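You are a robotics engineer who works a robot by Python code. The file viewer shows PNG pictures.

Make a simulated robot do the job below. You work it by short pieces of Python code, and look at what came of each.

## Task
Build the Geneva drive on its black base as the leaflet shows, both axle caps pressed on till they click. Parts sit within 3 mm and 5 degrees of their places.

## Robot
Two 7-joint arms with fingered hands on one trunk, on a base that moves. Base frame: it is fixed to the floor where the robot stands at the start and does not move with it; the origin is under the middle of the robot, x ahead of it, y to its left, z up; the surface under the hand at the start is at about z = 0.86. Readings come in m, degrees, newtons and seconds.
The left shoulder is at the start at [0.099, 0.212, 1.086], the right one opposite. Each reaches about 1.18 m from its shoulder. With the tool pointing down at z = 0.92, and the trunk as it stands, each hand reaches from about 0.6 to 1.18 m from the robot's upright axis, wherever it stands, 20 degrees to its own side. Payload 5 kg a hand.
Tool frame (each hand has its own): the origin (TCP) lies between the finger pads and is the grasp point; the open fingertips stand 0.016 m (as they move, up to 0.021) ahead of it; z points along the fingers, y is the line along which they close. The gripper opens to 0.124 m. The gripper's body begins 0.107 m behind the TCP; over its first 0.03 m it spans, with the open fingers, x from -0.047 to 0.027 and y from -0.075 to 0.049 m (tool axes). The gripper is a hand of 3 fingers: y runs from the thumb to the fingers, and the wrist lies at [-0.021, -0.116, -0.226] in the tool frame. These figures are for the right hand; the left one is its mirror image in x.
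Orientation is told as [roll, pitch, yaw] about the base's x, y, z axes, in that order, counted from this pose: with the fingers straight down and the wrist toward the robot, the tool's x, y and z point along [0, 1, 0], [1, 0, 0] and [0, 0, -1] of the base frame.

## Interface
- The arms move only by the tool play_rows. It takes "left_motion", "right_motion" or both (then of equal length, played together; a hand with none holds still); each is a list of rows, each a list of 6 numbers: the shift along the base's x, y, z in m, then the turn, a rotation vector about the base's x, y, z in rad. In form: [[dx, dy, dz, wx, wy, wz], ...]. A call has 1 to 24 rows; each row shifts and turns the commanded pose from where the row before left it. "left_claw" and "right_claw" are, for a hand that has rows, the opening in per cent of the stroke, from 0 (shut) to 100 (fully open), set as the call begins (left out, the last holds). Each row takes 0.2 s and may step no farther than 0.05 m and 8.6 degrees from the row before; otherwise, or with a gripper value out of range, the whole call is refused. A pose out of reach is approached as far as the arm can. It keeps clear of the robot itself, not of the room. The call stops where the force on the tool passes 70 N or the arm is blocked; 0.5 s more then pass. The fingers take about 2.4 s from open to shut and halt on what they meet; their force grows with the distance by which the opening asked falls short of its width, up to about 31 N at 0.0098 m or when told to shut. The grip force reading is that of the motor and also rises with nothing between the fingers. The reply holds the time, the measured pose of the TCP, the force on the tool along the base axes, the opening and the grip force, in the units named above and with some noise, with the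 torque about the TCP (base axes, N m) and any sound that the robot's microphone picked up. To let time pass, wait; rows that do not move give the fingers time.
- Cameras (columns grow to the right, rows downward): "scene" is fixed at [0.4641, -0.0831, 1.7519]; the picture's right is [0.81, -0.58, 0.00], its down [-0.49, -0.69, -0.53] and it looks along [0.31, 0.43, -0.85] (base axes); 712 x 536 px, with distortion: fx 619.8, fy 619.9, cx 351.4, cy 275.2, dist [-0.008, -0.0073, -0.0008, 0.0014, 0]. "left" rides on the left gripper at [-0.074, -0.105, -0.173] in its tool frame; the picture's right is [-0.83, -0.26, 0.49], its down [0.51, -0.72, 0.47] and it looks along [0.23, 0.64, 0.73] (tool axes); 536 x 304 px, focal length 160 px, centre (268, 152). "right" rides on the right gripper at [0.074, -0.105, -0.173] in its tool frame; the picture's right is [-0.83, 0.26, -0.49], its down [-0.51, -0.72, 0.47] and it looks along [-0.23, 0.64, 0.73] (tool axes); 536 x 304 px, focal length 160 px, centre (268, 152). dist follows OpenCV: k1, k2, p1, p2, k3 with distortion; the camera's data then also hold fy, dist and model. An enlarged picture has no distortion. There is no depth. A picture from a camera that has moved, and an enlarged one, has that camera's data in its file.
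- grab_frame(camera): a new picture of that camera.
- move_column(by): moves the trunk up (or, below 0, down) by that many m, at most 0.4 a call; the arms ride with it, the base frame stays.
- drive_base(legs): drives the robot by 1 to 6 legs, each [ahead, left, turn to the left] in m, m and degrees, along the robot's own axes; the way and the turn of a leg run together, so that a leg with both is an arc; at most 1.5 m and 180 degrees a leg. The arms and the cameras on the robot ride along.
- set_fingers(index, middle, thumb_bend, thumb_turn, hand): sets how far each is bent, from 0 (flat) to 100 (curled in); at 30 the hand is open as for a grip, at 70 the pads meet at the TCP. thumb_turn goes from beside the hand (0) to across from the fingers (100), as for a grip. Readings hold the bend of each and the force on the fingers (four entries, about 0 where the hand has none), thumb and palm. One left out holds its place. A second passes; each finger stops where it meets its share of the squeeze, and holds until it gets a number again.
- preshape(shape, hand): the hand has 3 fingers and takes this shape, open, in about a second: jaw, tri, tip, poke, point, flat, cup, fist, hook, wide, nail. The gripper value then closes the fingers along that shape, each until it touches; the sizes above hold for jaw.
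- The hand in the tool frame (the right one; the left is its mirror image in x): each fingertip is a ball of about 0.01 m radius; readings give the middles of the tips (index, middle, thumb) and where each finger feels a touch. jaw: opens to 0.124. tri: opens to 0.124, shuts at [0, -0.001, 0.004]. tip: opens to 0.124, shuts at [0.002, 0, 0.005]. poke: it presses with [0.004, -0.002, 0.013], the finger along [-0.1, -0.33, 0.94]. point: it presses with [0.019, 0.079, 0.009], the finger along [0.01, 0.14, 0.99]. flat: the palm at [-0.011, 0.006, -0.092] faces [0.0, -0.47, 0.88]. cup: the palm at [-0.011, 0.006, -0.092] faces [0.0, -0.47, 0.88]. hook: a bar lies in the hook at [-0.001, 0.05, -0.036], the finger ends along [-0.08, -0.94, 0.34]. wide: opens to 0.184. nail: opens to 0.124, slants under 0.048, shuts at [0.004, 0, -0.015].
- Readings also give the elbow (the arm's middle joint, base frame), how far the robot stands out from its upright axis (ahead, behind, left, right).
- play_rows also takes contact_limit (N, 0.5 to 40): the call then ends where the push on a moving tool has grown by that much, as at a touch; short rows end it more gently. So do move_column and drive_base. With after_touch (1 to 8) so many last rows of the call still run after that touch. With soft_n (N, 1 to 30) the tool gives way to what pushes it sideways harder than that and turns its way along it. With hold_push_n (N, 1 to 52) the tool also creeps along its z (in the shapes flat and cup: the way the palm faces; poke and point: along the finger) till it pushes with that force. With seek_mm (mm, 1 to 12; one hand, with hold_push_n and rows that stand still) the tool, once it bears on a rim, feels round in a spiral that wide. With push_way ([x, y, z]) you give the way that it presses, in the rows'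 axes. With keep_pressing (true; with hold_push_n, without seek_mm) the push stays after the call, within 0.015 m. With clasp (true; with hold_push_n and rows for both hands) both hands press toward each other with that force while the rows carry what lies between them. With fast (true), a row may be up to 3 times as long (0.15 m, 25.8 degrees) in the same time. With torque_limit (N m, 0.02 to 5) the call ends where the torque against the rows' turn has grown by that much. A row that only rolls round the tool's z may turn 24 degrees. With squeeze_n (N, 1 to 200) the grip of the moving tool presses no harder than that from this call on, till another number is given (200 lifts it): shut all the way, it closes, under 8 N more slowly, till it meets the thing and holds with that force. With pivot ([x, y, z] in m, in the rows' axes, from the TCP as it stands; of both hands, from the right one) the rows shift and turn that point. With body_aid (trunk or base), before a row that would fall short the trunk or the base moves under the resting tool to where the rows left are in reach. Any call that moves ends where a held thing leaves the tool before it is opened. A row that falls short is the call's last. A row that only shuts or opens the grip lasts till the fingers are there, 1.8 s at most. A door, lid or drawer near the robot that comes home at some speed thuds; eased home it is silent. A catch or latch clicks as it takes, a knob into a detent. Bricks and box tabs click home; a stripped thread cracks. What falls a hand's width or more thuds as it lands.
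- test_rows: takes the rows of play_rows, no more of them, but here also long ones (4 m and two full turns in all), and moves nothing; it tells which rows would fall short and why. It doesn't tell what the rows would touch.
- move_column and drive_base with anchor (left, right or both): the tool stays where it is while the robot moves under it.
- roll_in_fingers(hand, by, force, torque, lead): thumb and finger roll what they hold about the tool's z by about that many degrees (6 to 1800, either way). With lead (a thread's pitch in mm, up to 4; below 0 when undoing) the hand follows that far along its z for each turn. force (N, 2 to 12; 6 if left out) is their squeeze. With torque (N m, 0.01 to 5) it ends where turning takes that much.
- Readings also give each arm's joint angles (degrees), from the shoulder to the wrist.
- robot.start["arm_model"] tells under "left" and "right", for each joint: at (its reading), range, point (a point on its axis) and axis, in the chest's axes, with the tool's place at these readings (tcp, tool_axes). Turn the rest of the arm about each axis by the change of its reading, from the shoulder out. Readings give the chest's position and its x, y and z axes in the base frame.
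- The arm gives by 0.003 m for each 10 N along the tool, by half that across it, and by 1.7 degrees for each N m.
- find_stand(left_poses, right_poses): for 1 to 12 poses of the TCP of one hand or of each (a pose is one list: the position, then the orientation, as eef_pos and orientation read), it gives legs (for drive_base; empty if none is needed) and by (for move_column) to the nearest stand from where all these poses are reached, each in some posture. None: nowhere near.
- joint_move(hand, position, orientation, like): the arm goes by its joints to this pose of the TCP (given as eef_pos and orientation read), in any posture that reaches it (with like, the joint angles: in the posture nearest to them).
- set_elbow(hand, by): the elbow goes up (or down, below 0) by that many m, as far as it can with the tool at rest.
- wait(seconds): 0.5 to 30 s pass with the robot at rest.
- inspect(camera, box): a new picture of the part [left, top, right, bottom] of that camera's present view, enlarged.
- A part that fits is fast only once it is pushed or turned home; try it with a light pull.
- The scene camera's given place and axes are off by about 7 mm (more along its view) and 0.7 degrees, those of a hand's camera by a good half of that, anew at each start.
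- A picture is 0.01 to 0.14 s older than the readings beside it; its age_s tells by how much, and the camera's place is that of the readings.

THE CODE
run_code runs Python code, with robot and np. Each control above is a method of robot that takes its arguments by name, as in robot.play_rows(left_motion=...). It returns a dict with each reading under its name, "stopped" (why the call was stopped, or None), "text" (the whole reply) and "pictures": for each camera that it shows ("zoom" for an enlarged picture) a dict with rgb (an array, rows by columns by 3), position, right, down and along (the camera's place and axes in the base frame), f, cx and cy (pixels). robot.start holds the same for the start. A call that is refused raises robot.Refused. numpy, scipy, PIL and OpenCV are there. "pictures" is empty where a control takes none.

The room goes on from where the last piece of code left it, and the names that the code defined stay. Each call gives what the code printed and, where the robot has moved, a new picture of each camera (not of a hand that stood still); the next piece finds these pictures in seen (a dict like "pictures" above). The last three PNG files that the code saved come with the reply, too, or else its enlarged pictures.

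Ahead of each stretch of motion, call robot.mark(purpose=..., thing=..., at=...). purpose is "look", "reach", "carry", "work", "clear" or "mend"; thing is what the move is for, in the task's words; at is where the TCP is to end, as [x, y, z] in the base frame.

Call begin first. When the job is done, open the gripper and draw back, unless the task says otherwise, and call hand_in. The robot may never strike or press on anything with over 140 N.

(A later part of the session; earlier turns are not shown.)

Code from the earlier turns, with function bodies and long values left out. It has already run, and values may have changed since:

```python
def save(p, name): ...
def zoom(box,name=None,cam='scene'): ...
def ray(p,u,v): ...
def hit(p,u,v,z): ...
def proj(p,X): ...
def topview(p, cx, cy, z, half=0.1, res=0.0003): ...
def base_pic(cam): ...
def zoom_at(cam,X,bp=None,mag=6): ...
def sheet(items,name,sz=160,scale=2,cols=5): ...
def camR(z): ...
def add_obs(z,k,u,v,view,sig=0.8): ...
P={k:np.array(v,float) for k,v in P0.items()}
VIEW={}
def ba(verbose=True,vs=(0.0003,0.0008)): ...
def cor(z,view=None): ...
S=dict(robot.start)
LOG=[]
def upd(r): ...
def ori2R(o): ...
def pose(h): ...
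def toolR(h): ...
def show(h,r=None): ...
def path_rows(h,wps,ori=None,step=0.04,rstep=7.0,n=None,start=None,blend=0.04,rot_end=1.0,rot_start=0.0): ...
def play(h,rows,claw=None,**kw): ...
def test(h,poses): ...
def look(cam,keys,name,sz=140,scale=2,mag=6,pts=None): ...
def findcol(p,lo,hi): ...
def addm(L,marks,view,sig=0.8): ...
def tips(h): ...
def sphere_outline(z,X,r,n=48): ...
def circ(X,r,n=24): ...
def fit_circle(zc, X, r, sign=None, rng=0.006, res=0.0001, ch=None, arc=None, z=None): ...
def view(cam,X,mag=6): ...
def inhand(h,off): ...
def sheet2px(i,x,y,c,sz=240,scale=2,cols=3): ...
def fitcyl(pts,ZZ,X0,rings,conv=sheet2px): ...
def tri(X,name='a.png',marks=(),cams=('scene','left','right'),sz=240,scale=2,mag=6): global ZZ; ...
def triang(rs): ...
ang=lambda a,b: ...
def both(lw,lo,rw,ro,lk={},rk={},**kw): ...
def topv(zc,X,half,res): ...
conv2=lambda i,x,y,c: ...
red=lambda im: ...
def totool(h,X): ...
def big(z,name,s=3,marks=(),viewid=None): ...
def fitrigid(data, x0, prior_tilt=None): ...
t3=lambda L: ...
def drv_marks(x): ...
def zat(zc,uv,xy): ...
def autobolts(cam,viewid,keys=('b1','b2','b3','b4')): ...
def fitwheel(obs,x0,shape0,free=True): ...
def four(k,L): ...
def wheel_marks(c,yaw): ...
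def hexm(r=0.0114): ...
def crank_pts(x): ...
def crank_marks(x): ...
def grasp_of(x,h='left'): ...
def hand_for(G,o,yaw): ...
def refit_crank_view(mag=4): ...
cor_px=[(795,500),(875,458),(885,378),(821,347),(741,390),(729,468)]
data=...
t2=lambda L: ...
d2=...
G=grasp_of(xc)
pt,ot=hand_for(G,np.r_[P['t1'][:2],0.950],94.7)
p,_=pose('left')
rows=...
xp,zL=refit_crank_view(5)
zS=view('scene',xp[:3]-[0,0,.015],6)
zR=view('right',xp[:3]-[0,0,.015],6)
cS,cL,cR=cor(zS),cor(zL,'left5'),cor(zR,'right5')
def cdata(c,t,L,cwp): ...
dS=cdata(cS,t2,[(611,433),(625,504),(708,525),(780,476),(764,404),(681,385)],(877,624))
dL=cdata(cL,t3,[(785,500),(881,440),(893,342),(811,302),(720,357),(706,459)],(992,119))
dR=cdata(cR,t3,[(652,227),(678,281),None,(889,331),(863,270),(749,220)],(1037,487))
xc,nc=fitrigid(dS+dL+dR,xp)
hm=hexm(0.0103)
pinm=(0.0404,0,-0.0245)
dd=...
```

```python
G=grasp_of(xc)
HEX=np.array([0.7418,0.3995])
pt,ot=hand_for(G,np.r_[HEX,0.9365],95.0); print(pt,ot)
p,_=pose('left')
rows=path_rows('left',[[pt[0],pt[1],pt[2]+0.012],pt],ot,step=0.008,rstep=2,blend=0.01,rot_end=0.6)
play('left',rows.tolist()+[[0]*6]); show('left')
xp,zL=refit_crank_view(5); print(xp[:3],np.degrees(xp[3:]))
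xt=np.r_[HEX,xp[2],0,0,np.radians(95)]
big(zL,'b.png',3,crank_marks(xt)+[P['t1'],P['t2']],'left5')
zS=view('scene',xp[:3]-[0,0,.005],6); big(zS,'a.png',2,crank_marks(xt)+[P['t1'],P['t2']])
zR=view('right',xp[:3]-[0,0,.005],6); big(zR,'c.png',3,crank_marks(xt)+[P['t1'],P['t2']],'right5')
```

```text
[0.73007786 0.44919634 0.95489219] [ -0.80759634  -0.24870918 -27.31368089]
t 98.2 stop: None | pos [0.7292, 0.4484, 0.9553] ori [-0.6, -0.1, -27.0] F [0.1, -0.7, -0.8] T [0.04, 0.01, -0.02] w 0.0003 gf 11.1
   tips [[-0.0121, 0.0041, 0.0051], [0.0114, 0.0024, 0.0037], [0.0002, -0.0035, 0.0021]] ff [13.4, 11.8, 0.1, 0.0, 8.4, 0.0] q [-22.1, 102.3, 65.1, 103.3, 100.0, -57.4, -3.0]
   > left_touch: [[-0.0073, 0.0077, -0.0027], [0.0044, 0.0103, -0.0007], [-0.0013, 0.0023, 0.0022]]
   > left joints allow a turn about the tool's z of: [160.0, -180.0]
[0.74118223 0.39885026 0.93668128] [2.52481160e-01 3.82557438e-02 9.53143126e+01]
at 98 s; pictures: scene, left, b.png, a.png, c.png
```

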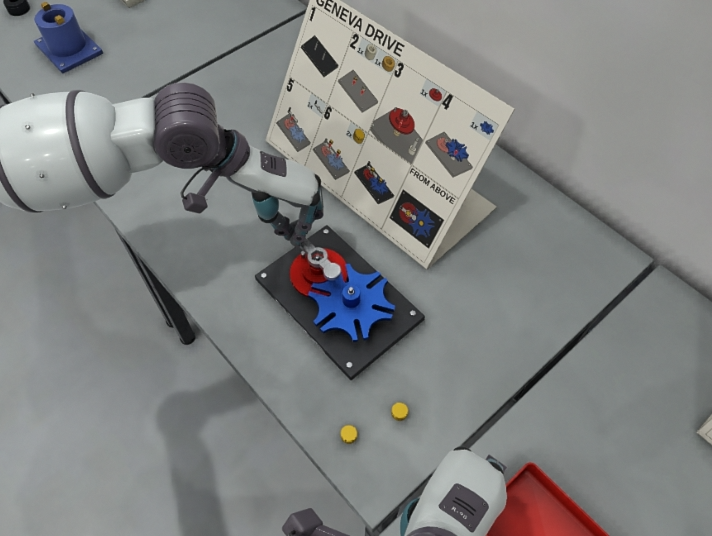

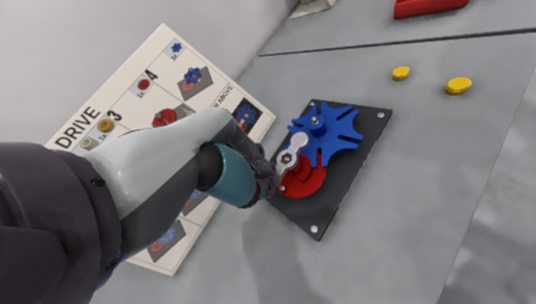

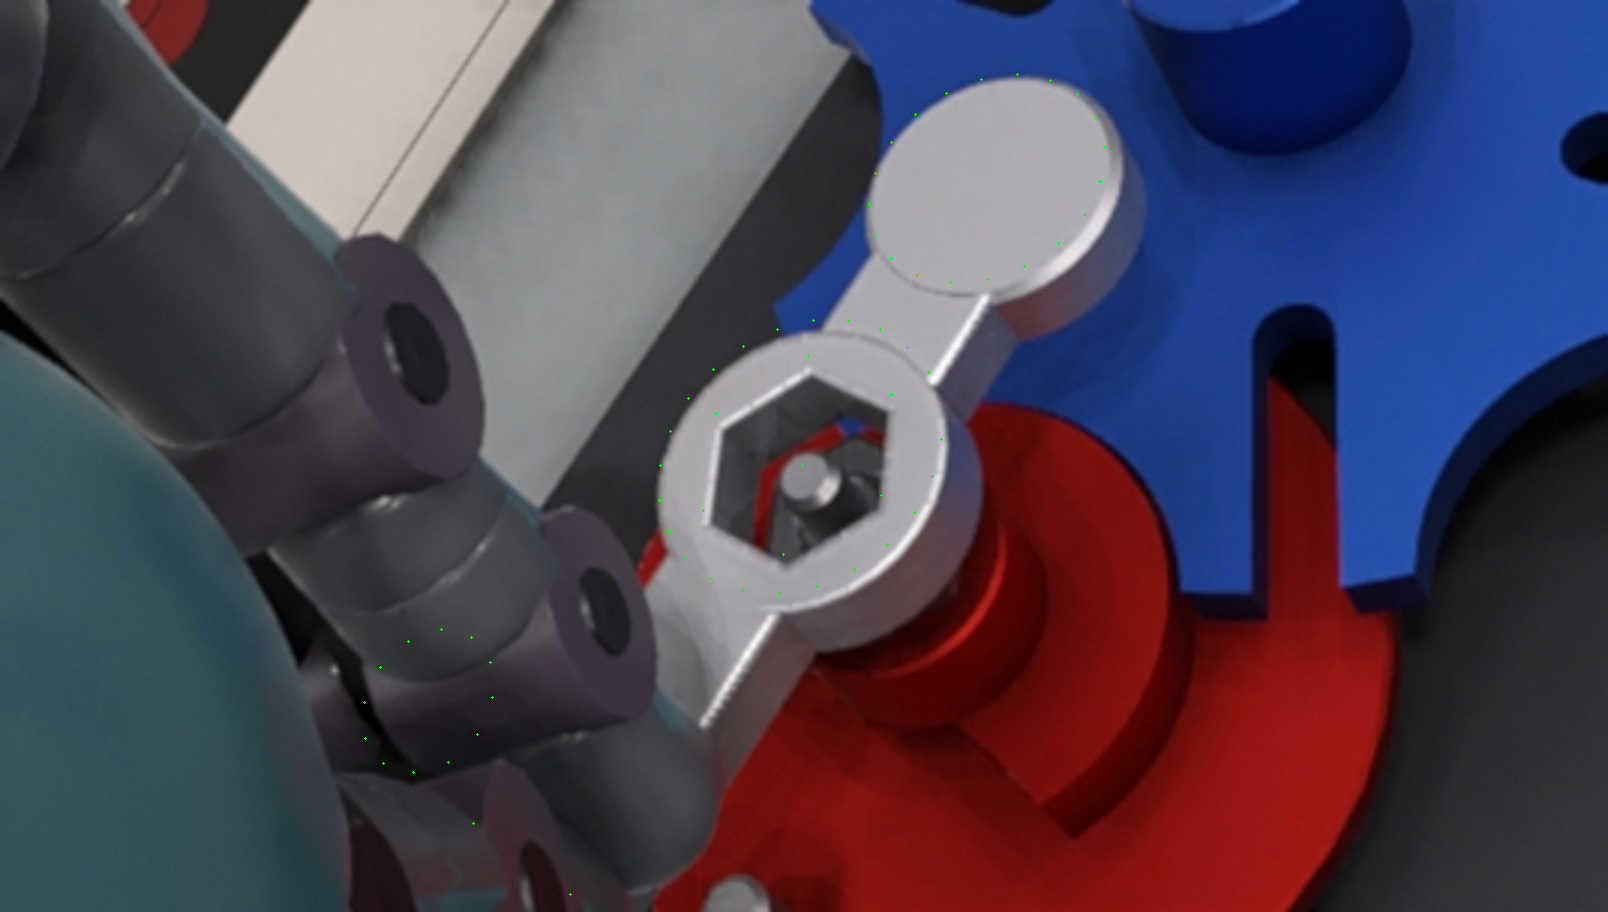

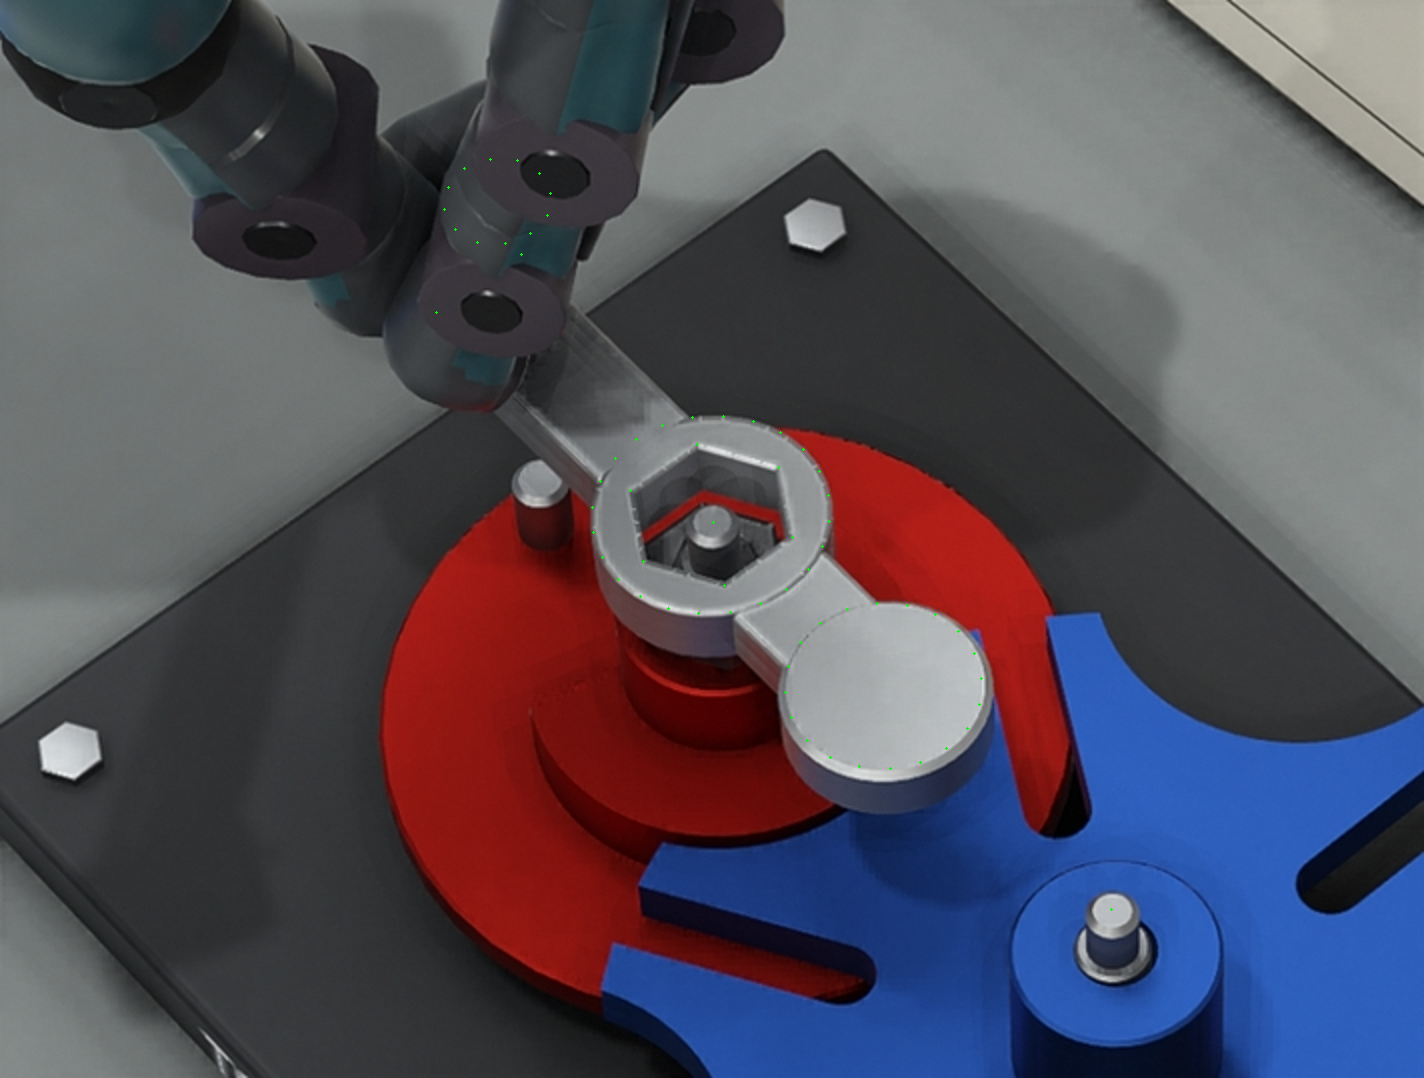

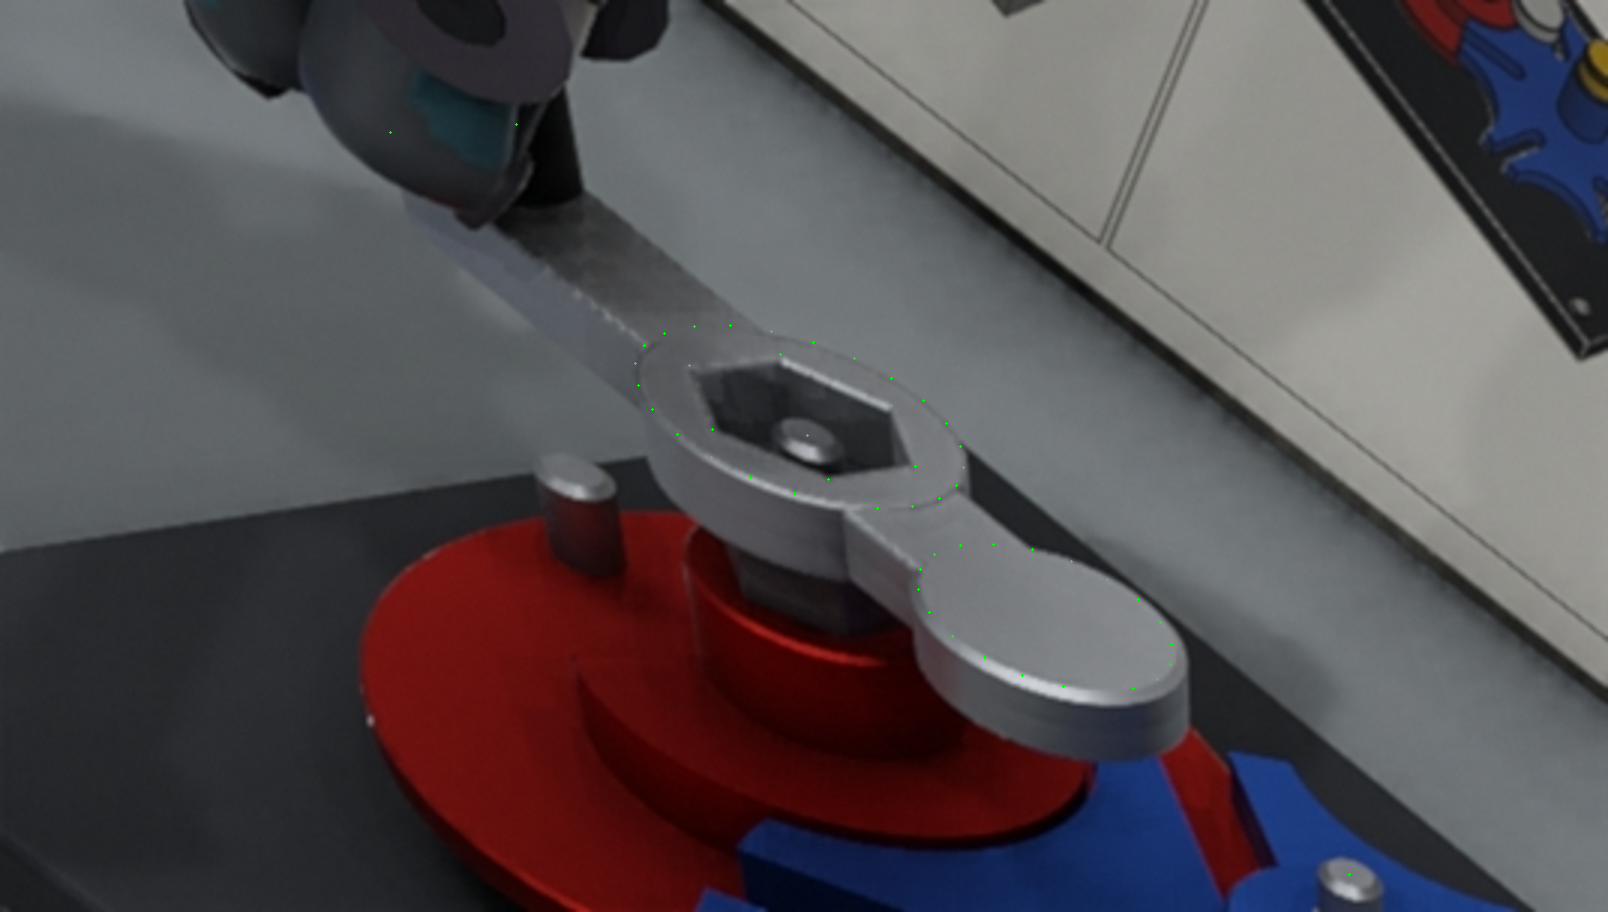

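```python
play('left',[[0,-0.0002,-0.002,0,0,0]]+[[0,0,-0.002,0,0,0]]*7,contact_limit=3); show('left')
xp,zL=refit_crank_view(5); print(xp[:3],np.degrees(xp[3:]))
xt=np.r_[HEX,0.9225,0,0,np.radians(95)]
zS=view('scene',xt[:3]-[0,0,.005],6); big(zS,'a.png',2,crank_marks(xt)+[P['t1'],P['t2']])
zR=view('right',xt[:3]-[0,0,.005],6); big(zR,'c.png',3,crank_marks(xt)+[P['t1'],P['t2']],'right5')
```

```text
t 100.4 stop: stopped in row 8 (left hand): the force on the tool changed by as much as was asked; the commanded pose now lies on the row's line, as far along as the tool got | pos [0.7306, 0.448, 0.9422] ori [-0.6, -0.2, -27.0] F [-0.3, 0.9, 0.4] T [-0.02, 0.02, -0.02] w 0.0003 gf 11.4
   tips [[-0.0115, 0.0033, 0.0048], [0.0114, 0.0024, 0.0037], [0.0013, -0.0034, 0.0023]] ff [3.3, 12.8, 0.0, 0.0, 0.0, 0.0] q [-22.7, 102.2, 64.2, 103.5, 99.7, -55.9, -3.1]
   > left_touch: [[-0.0088, 0.0114, -0.0086], [0.0051, 0.0093, -0.001], -]
   > left joints allow a turn about the tool's z of: [160.0, -170.0]
   > stopped in row 8 (left hand): the force on the tool changed by as much as was asked; the commanded pose now lies on the row's line, as far along as the tool got
[0.74261114 0.39843553 0.92363921] [ 2.07082123e-01 -5.08444243e-02  9.53144938e+01]
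at 100 s; pictures: scene, left, a.png, c.png
```

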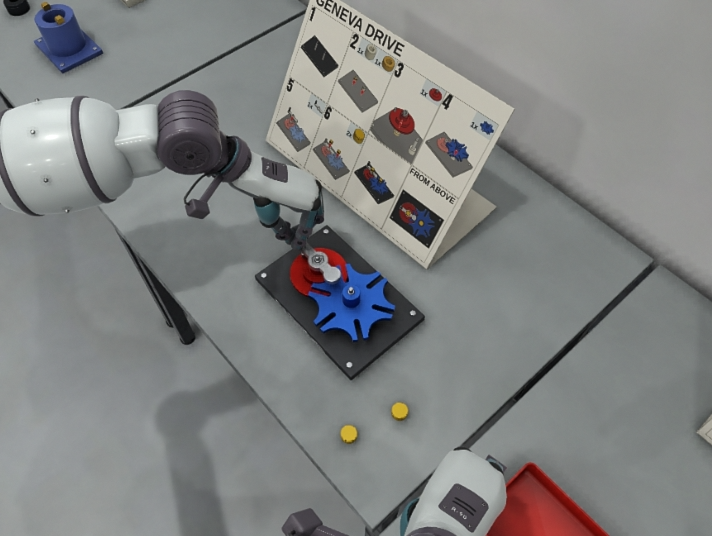

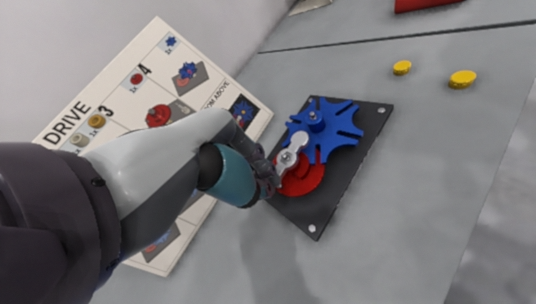

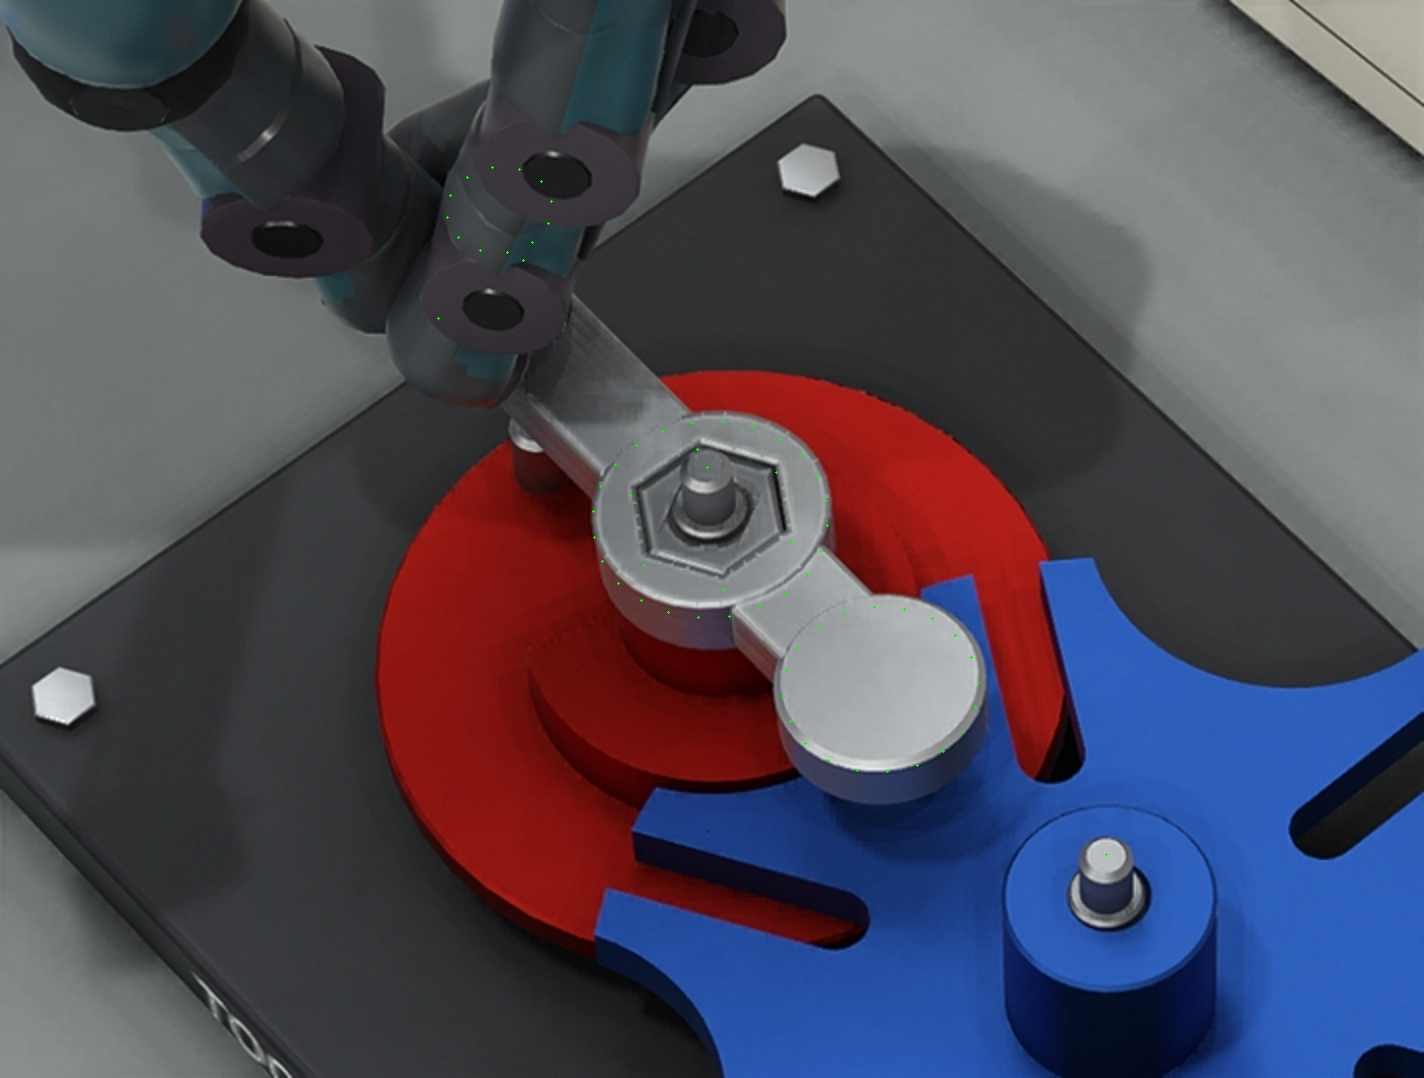

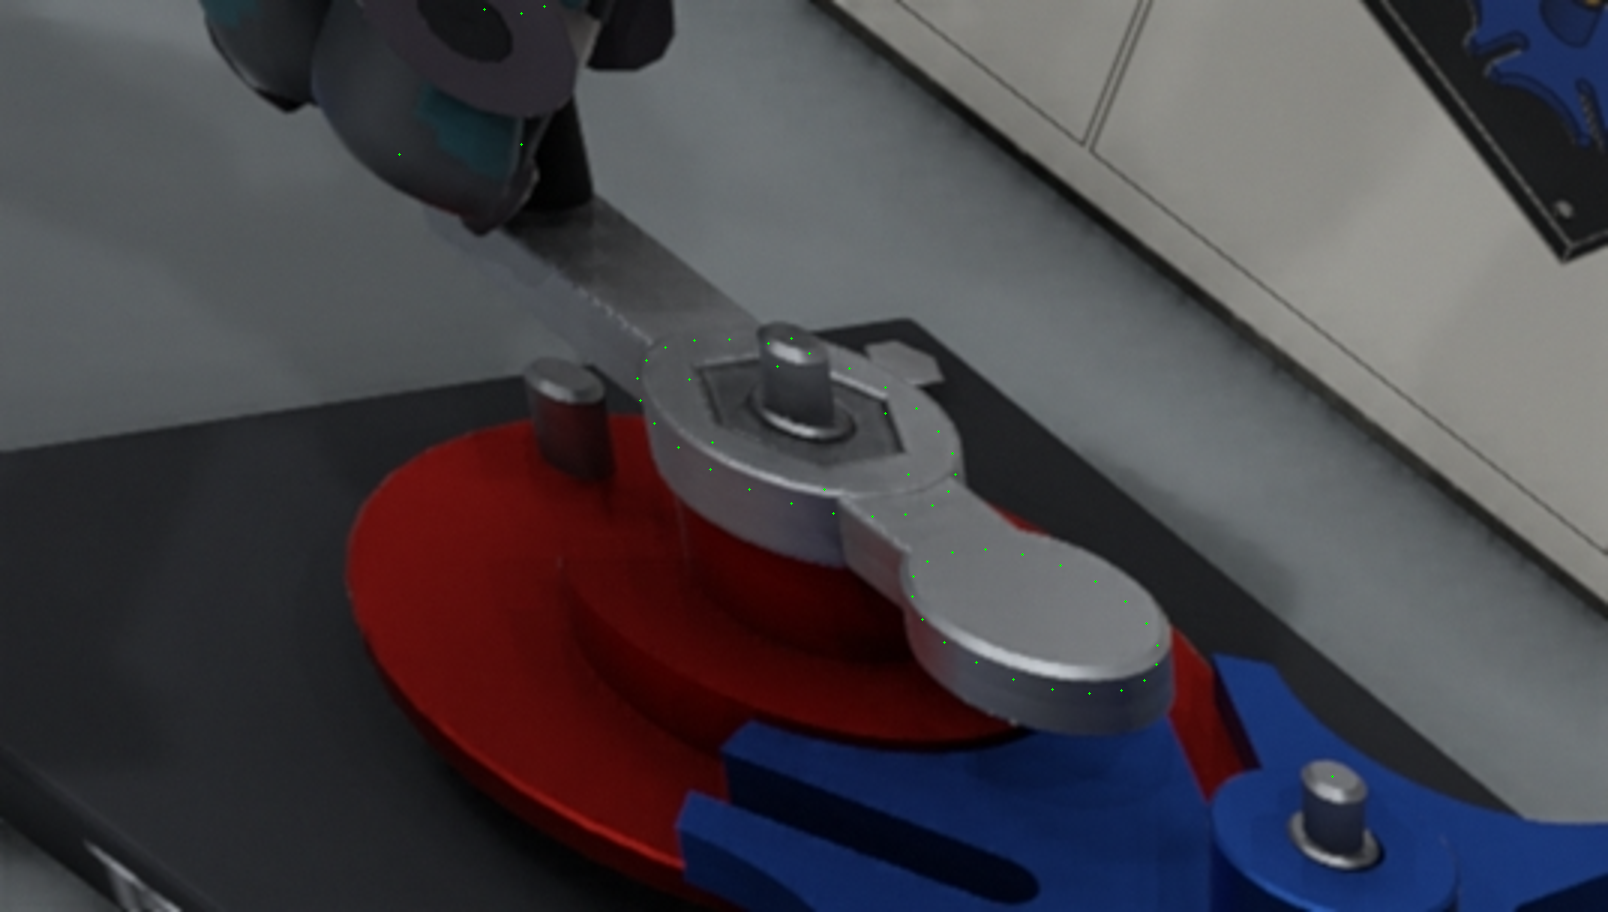

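```python
print(S['left_bend'],[l['left_bend'] for l in LOG if abs(l.get('left_gripper_width',0)-0.044)<0.002][-1])
robot.mark(purpose='clear',thing='crank',at=[0.731,0.452,0.99])
upd(robot.set_fingers(index=55,hand='left')); show('left'); print(S['left_bend'])
zS=view('scene',xt[:3]-[0,0,.005],6); big(zS,'a.png',2,crank_marks(xt)+[P['t1'],P['t2']])
zL=view('left',xt[:3]+[0,.025,.005],4); big(zL,'b.png',2)
```

```text
[70.0, 71.0, 70.0, 100.0] [56.0, 56.0, 55.0, 100.0]
t 101.3 stop: None | pos [0.7293, 0.4486, 0.9437] ori [-0.7, -0.1, -27.0] F [-1.0, 2.5, 4.0] T [-0.1, -0.04, -0.07] w 0.0021 gf 16.6
   tips [[-0.0134, 0.0077, 0.0057], [0.0115, 0.0045, 0.0049], [-0.0003, -0.0033, 0.0018]] ff [13.9, 13.4, 0.0, 0.0, 5.5, 0.1] q [-22.7, 102.2, 64.2, 103.4, 99.8, -56.0, -3.2]
   > left_mean force: [-1.37, 1.29, 2.03]
   > left_touch: [[-0.0093, 0.0113, 0.0039], [0.0049, 0.0124, -0.002], [-0.0001, 0.0038, 0.0028]]
   > right_mean force: [-0.14, -0.09, 0.22]
[68.0, 71.0, 70.0, 100.0]
at 101 s; pictures: scene, a.png, b.png
```

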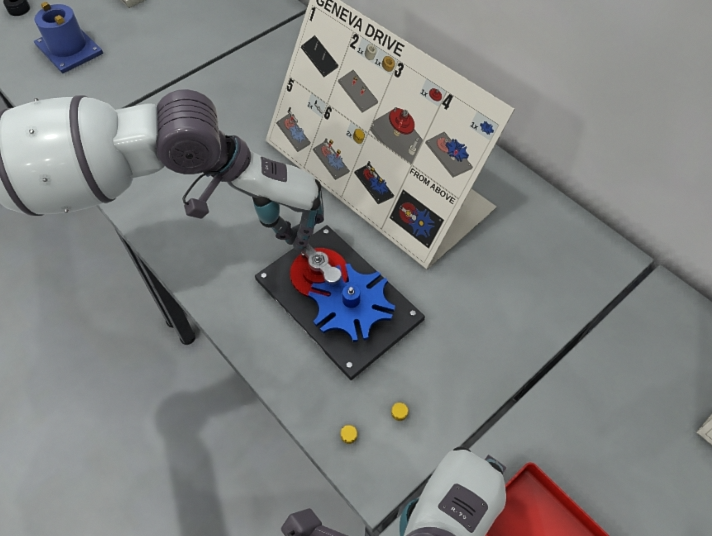

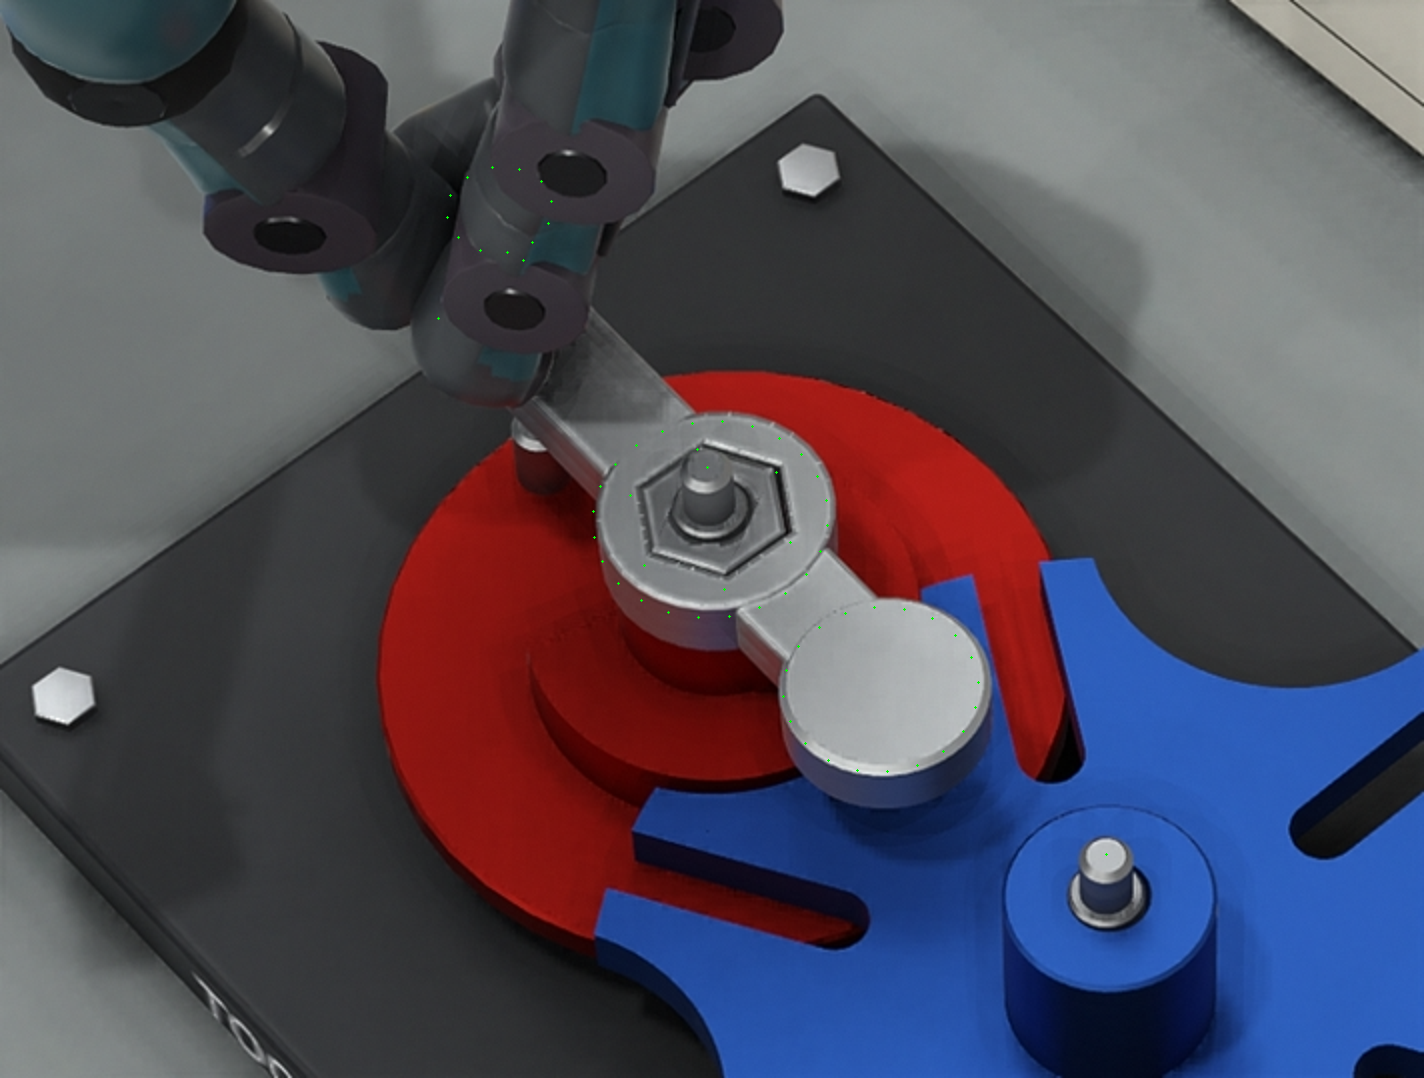

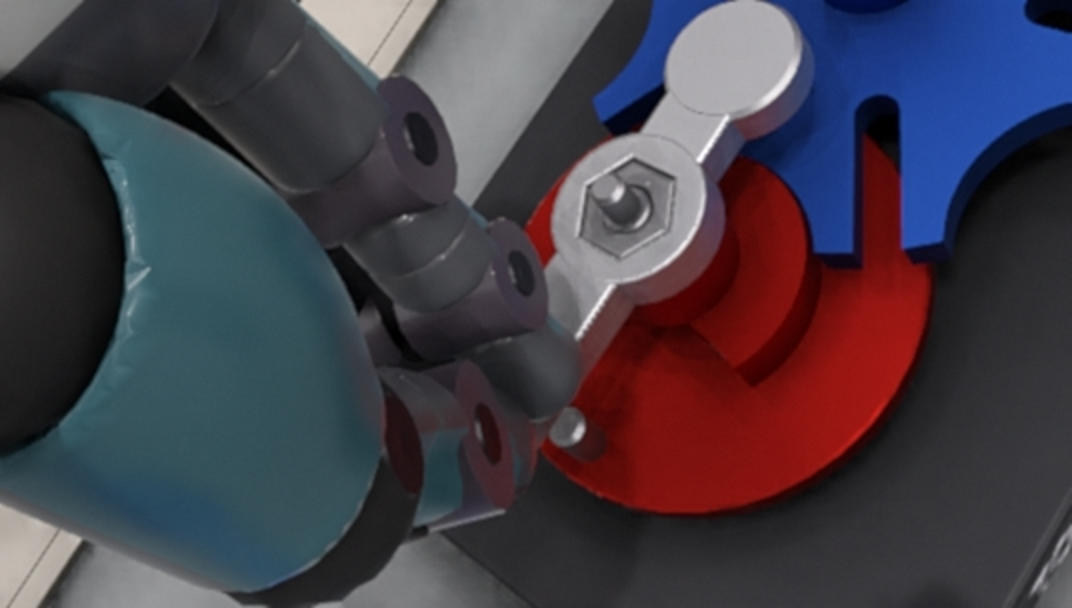

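```python
play('left',[[0]*6],squeeze_n=30); show('left')
upd(robot.set_fingers(index=55,hand='left')); show('left'); print(S['left_bend'])
zS=view('scene',xt[:3]-[0,0,.005],6); big(zS,'a.png',2,crank_marks(xt)+[P['t1'],P['t2']])
zL=view('left',xt[:3]+[0,.025,.005],4); big(zL,'b.png',2)
```

```text
t 102.0 stop: None | pos [0.729, 0.4486, 0.9438] ori [-0.7, -0.1, -27.0] F [-2.6, 2.5, 3.6] T [-0.09, 0.04, -0.05] w 0.0055 gf 16.4
   tips [[-0.0131, 0.0134, 0.0068], [0.0115, 0.0045, 0.0049], [0.0002, -0.0026, 0.0005]] ff [14.5, 13.8, 0.1, 0.1, 4.4, 0.0] q [-22.7, 102.2, 64.2, 103.4, 99.9, -56.0, -3.3]
   > left_mean force: [-2.3, 1.82, 3.06]
   > left_touch: [[-0.009, 0.0153, 0.0061], [0.0051, 0.0128, -0.0019], [0.0018, 0.0039, 0.0011]]
   > right_mean force: [0.06, 0.17, -0.11]
   > left joints allow a turn about the tool's z of: [160.0, -170.0]
t 103.3 stop: None | pos [0.7313, 0.4501, 0.9423] ori [-0.7, -0.3, -26.8] F [2.7, 3.8, 1.9] T [-0.06, -0.11, 0.21] w 0.0219 gf 6.3
   tips [[-0.0167, 0.0297, 0.0091], [0.0118, 0.0041, 0.0044], [-0.0011, -0.0036, 0.0016]] ff [6.5, 0.2, 0.1, 0.0, 6.6, 0.0] q [-22.7, 102.1, 64.2, 103.4, 99.5, -55.9, -3.0]
   > left_mean force: [-0.3, 3.35, 2.82]
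   > left_touch: [[-0.0222, 0.0326, 0.0179], -, [0.0001, 0.004, 0.002]]
   > right_mean force: [0.06, 0.23, -0.14]
[53.0, 71.0, 71.0, 100.0]
at 103 s; pictures: scene, left, a.png, b.png
```

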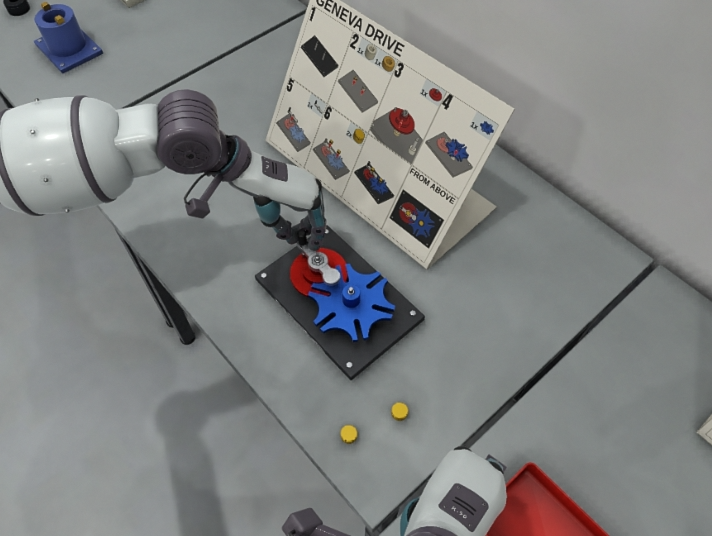

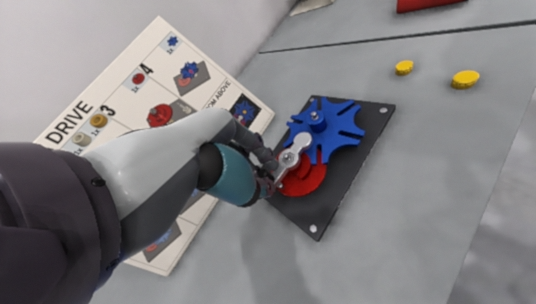

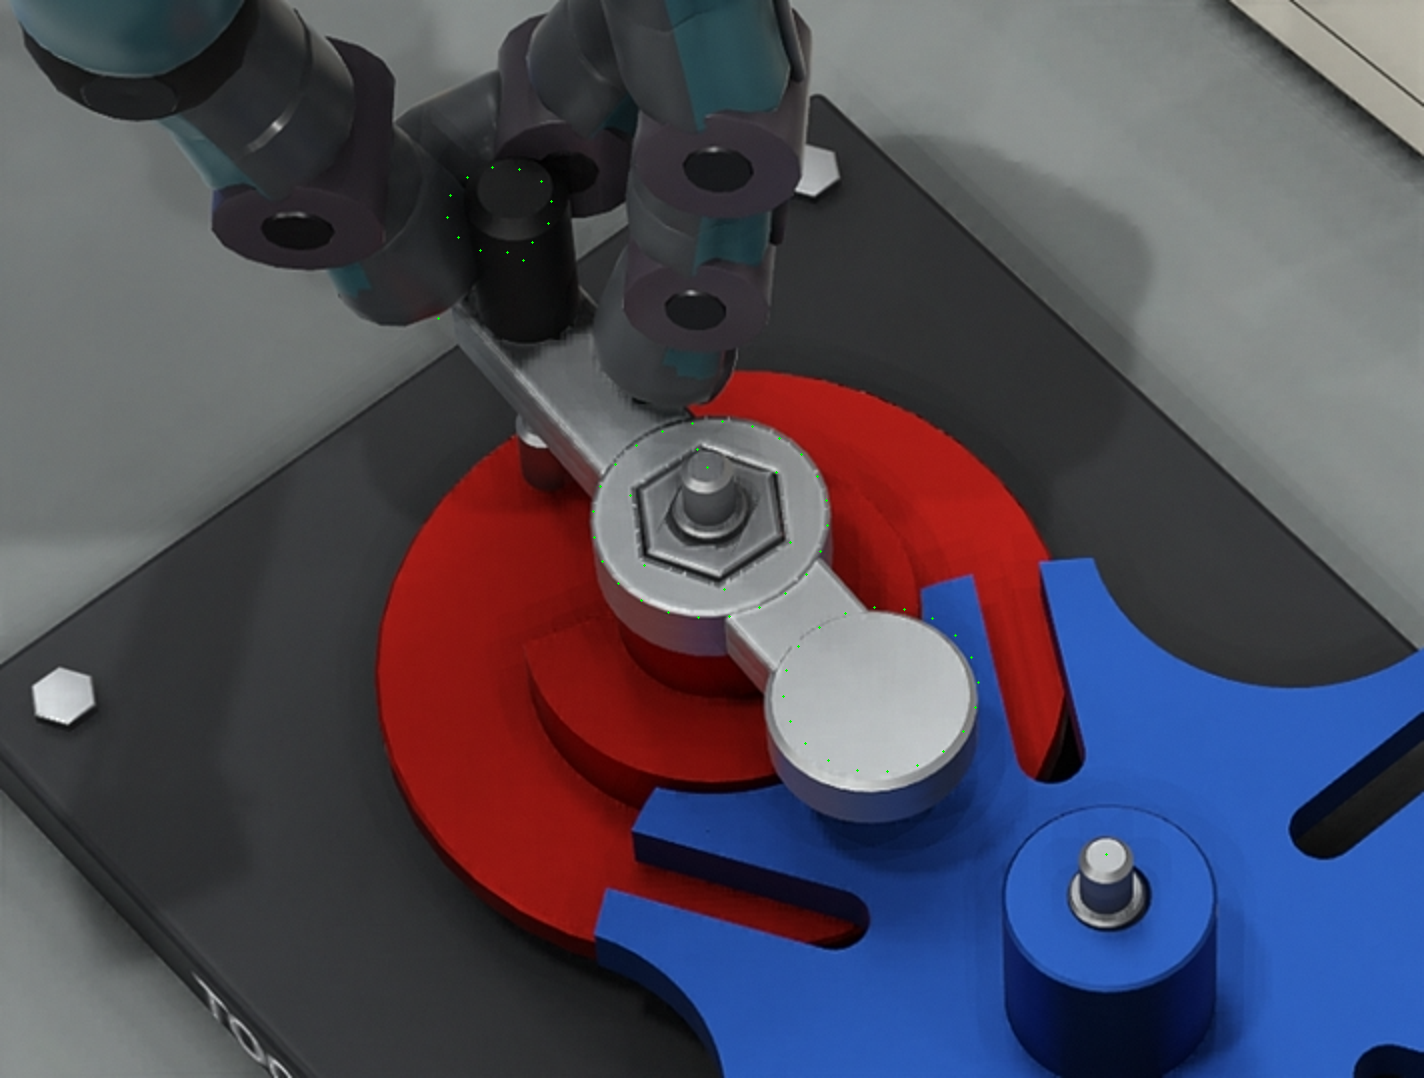

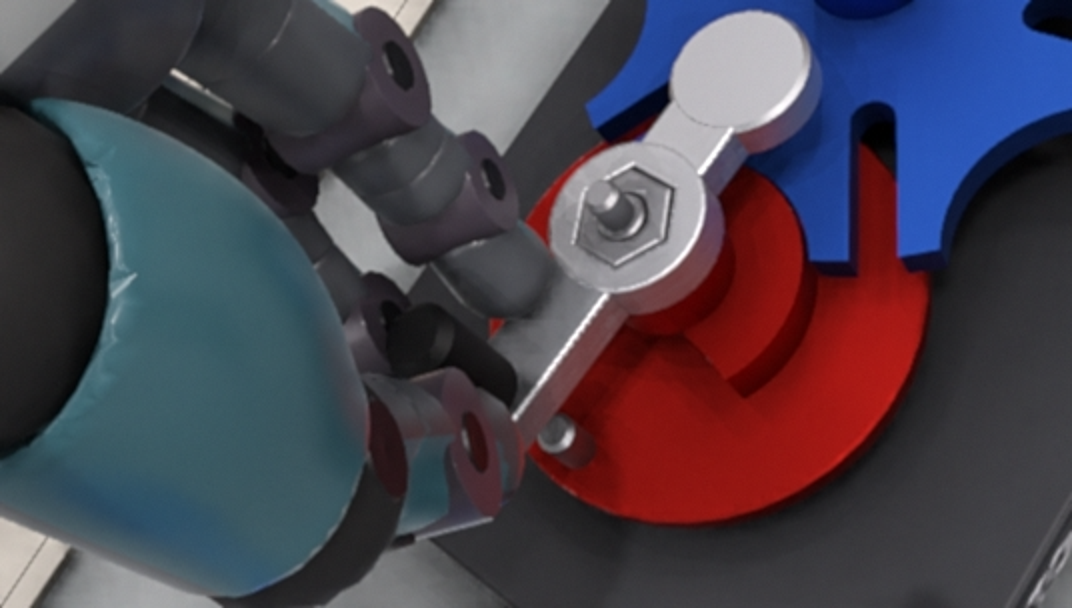

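```python
upd(robot.set_fingers(thumb_bend=60,hand='left')); show('left'); print(S['left_bend'])
xt=np.r_[HEX,0.9230,0,0,np.radians(95.65)]
zS=view('scene',xt[:3]-[0,0,.005],6); big(zS,'a.png',2,crank_marks(xt)+[P['t1'],P['t2'],np.r_[HEX+0.0404*np.array([np.cos(xt[5]),np.sin(xt[5])]),0.899]])
```

```text
t 104.7 stop: None | pos [0.7294, 0.4484, 0.9426] ori [-0.7, -0.1, -27.0] F [0.3, -0.8, -0.6] T [-0.01, -0.02, 0.01] w 0.046 gf 0.1
   tips [[-0.0128, 0.0361, 0.007], [0.0122, 0.0036, 0.0035], [0.0025, -0.0231, 0.0043]] ff [0.1, 0.1, 0.0, 0.1, 0.0, 0.0] q [-22.7, 102.2, 64.2, 103.5, 99.6, -55.9, -3.1]
   > left_mean force: [0.79, 0.95, 0.27]
   > right_mean force: [-0.03, 0.08, -0.01]
[51.0, 71.0, 63.0, 100.0]
at 105 s; pictures: scene, left, a.png
```

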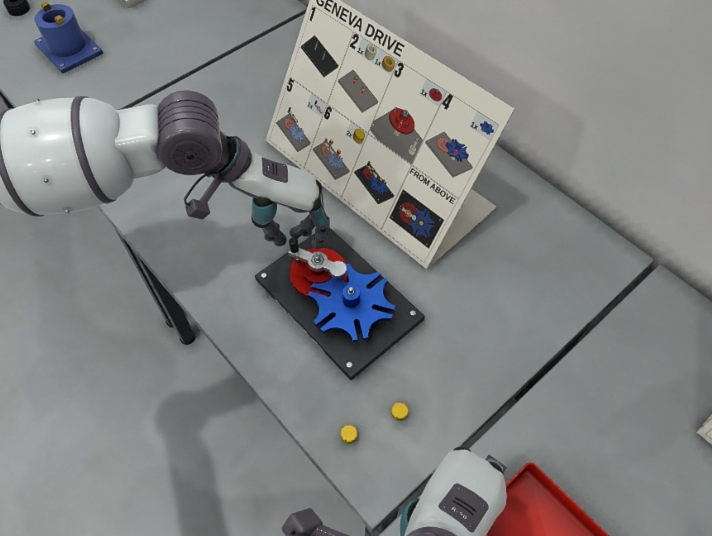

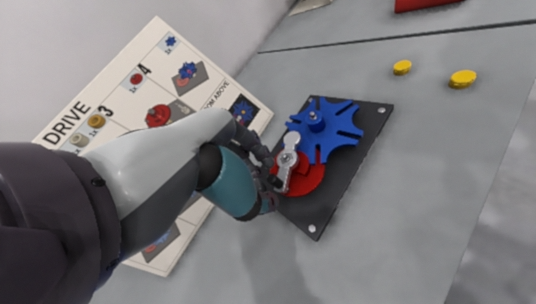

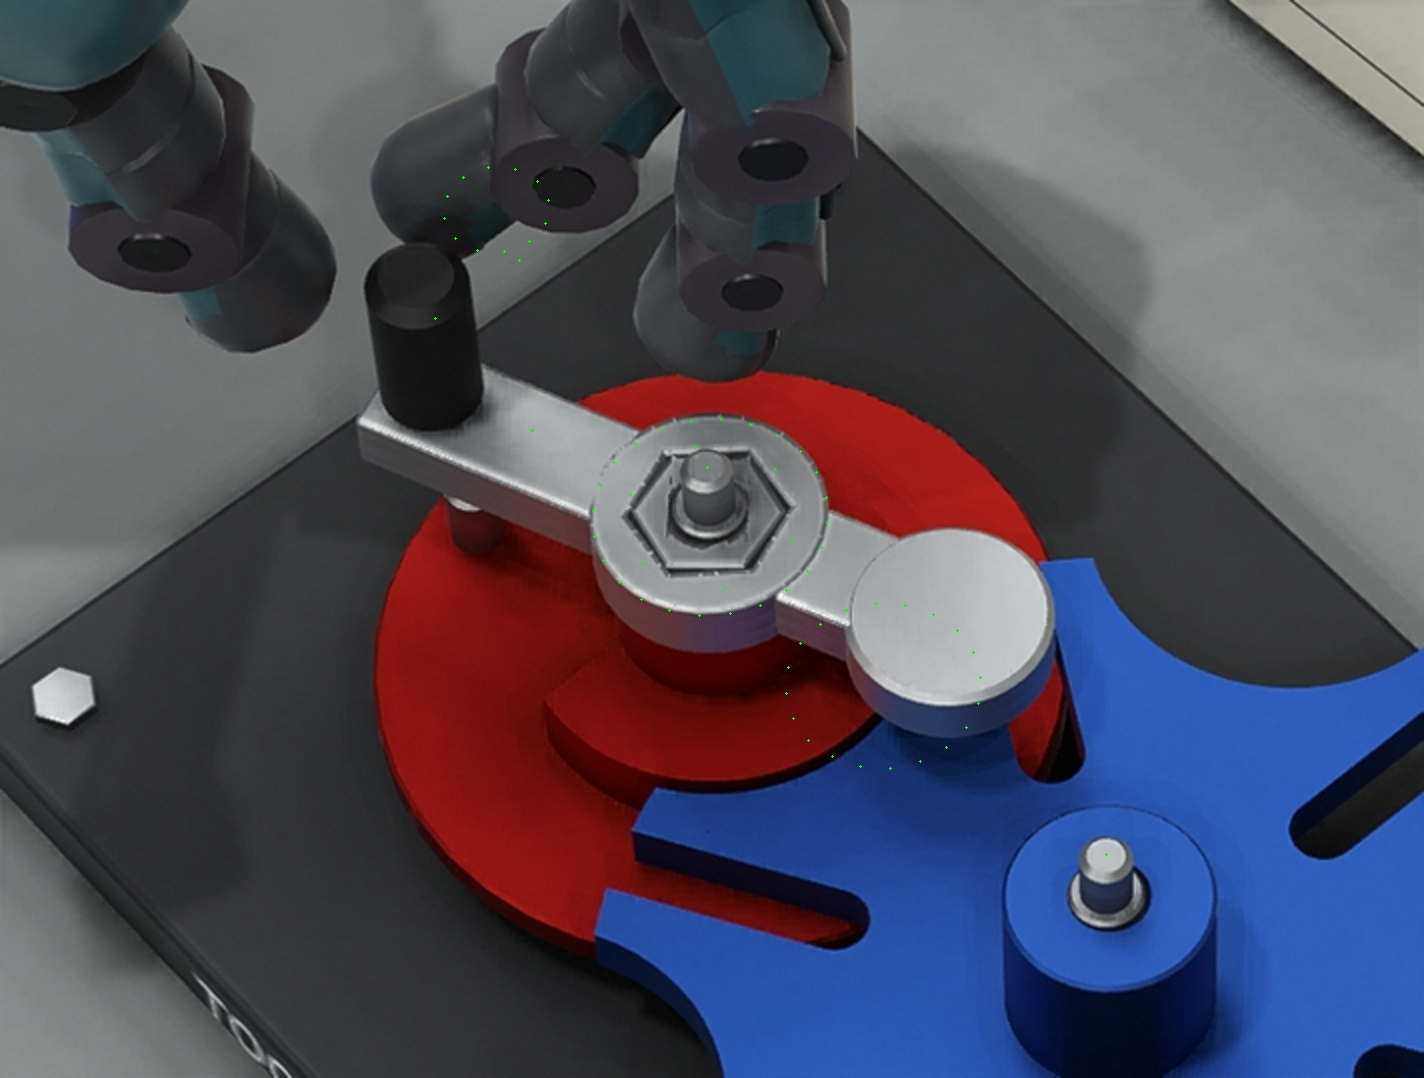

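```python
cS=cor(zS); h=hit(cS,414.5/2,276.5/2,0.951); cwp=hit(cS,949/2,614/2,0.923); print(h,np.degrees(np.arctan2(*(h-cwp)[1::-1])),np.linalg.norm(h[:2]-HEX))
robot.mark(purpose='mend',thing='crank',at=[0.752,0.445,0.944])
yaw=8; ty=np.array([np.cos(np.radians(yaw)),np.sin(np.radians(yaw))])
def tcp_for(a,gap):
    a=np.radians(a); hp=HEX+0.0423*np.array([np.cos(a),np.sin(a)]); t=np.array([np.sin(a),-np.cos(a)])
    t=(t+ty)/np.linalg.norm(t+ty)
    return np.r_[hp-(0.0175+gap)*t+0.0325*ty,0.9445]
a0=np.degrees(np.arctan2(*(h[:2]-HEX)[::-1])); print(a0,tcp_for(a0,0.004),tcp_for(98,0))
rows=[[0,0,0.002,0,0,0],[0]*6,[0]*6]
p,r=pose('left')
rows+=path_rows('left',[tcp_for(a0,0.005)],[0,0,yaw],start=(p+[0,0,.002],r),rstep=7).tolist()
play('left',rows,claw=35); show('left')
zS=view('scene',xt[:3]+[0,.01,0],5); big(zS,'a.png',2,[tips('left')[2],h])
```

```text
[0.722261   0.43766856 0.951     ] 117.7214554565257 0.04287903261206279
117.1085119064972 [0.73420979 0.43519168 0.9445    ] [0.750767   0.44347594 0.9445    ]
t 107.2 stop: None | pos [0.7336, 0.4365, 0.9433] ori [-0.2, 0.0, 7.9] F [-0.3, 0.8, -0.8] T [0.0, -0.03, 0.0] w 0.0423 gf 0.0
   tips [[-0.013, 0.0303, 0.0051], [0.0129, 0.0328, 0.0052], [0.0, -0.0316, 0.0045]] ff [0.0, 0.0, 0.1, 0.1, 0.0, 0.1] q [-18.4, 104.8, 60.0, 112.5, 72.5, -64.5, 49.2]
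   > left joints allow a turn about the tool's z of: [200.0, -140.0]
at 107 s; pictures: scene, left, a.png
```

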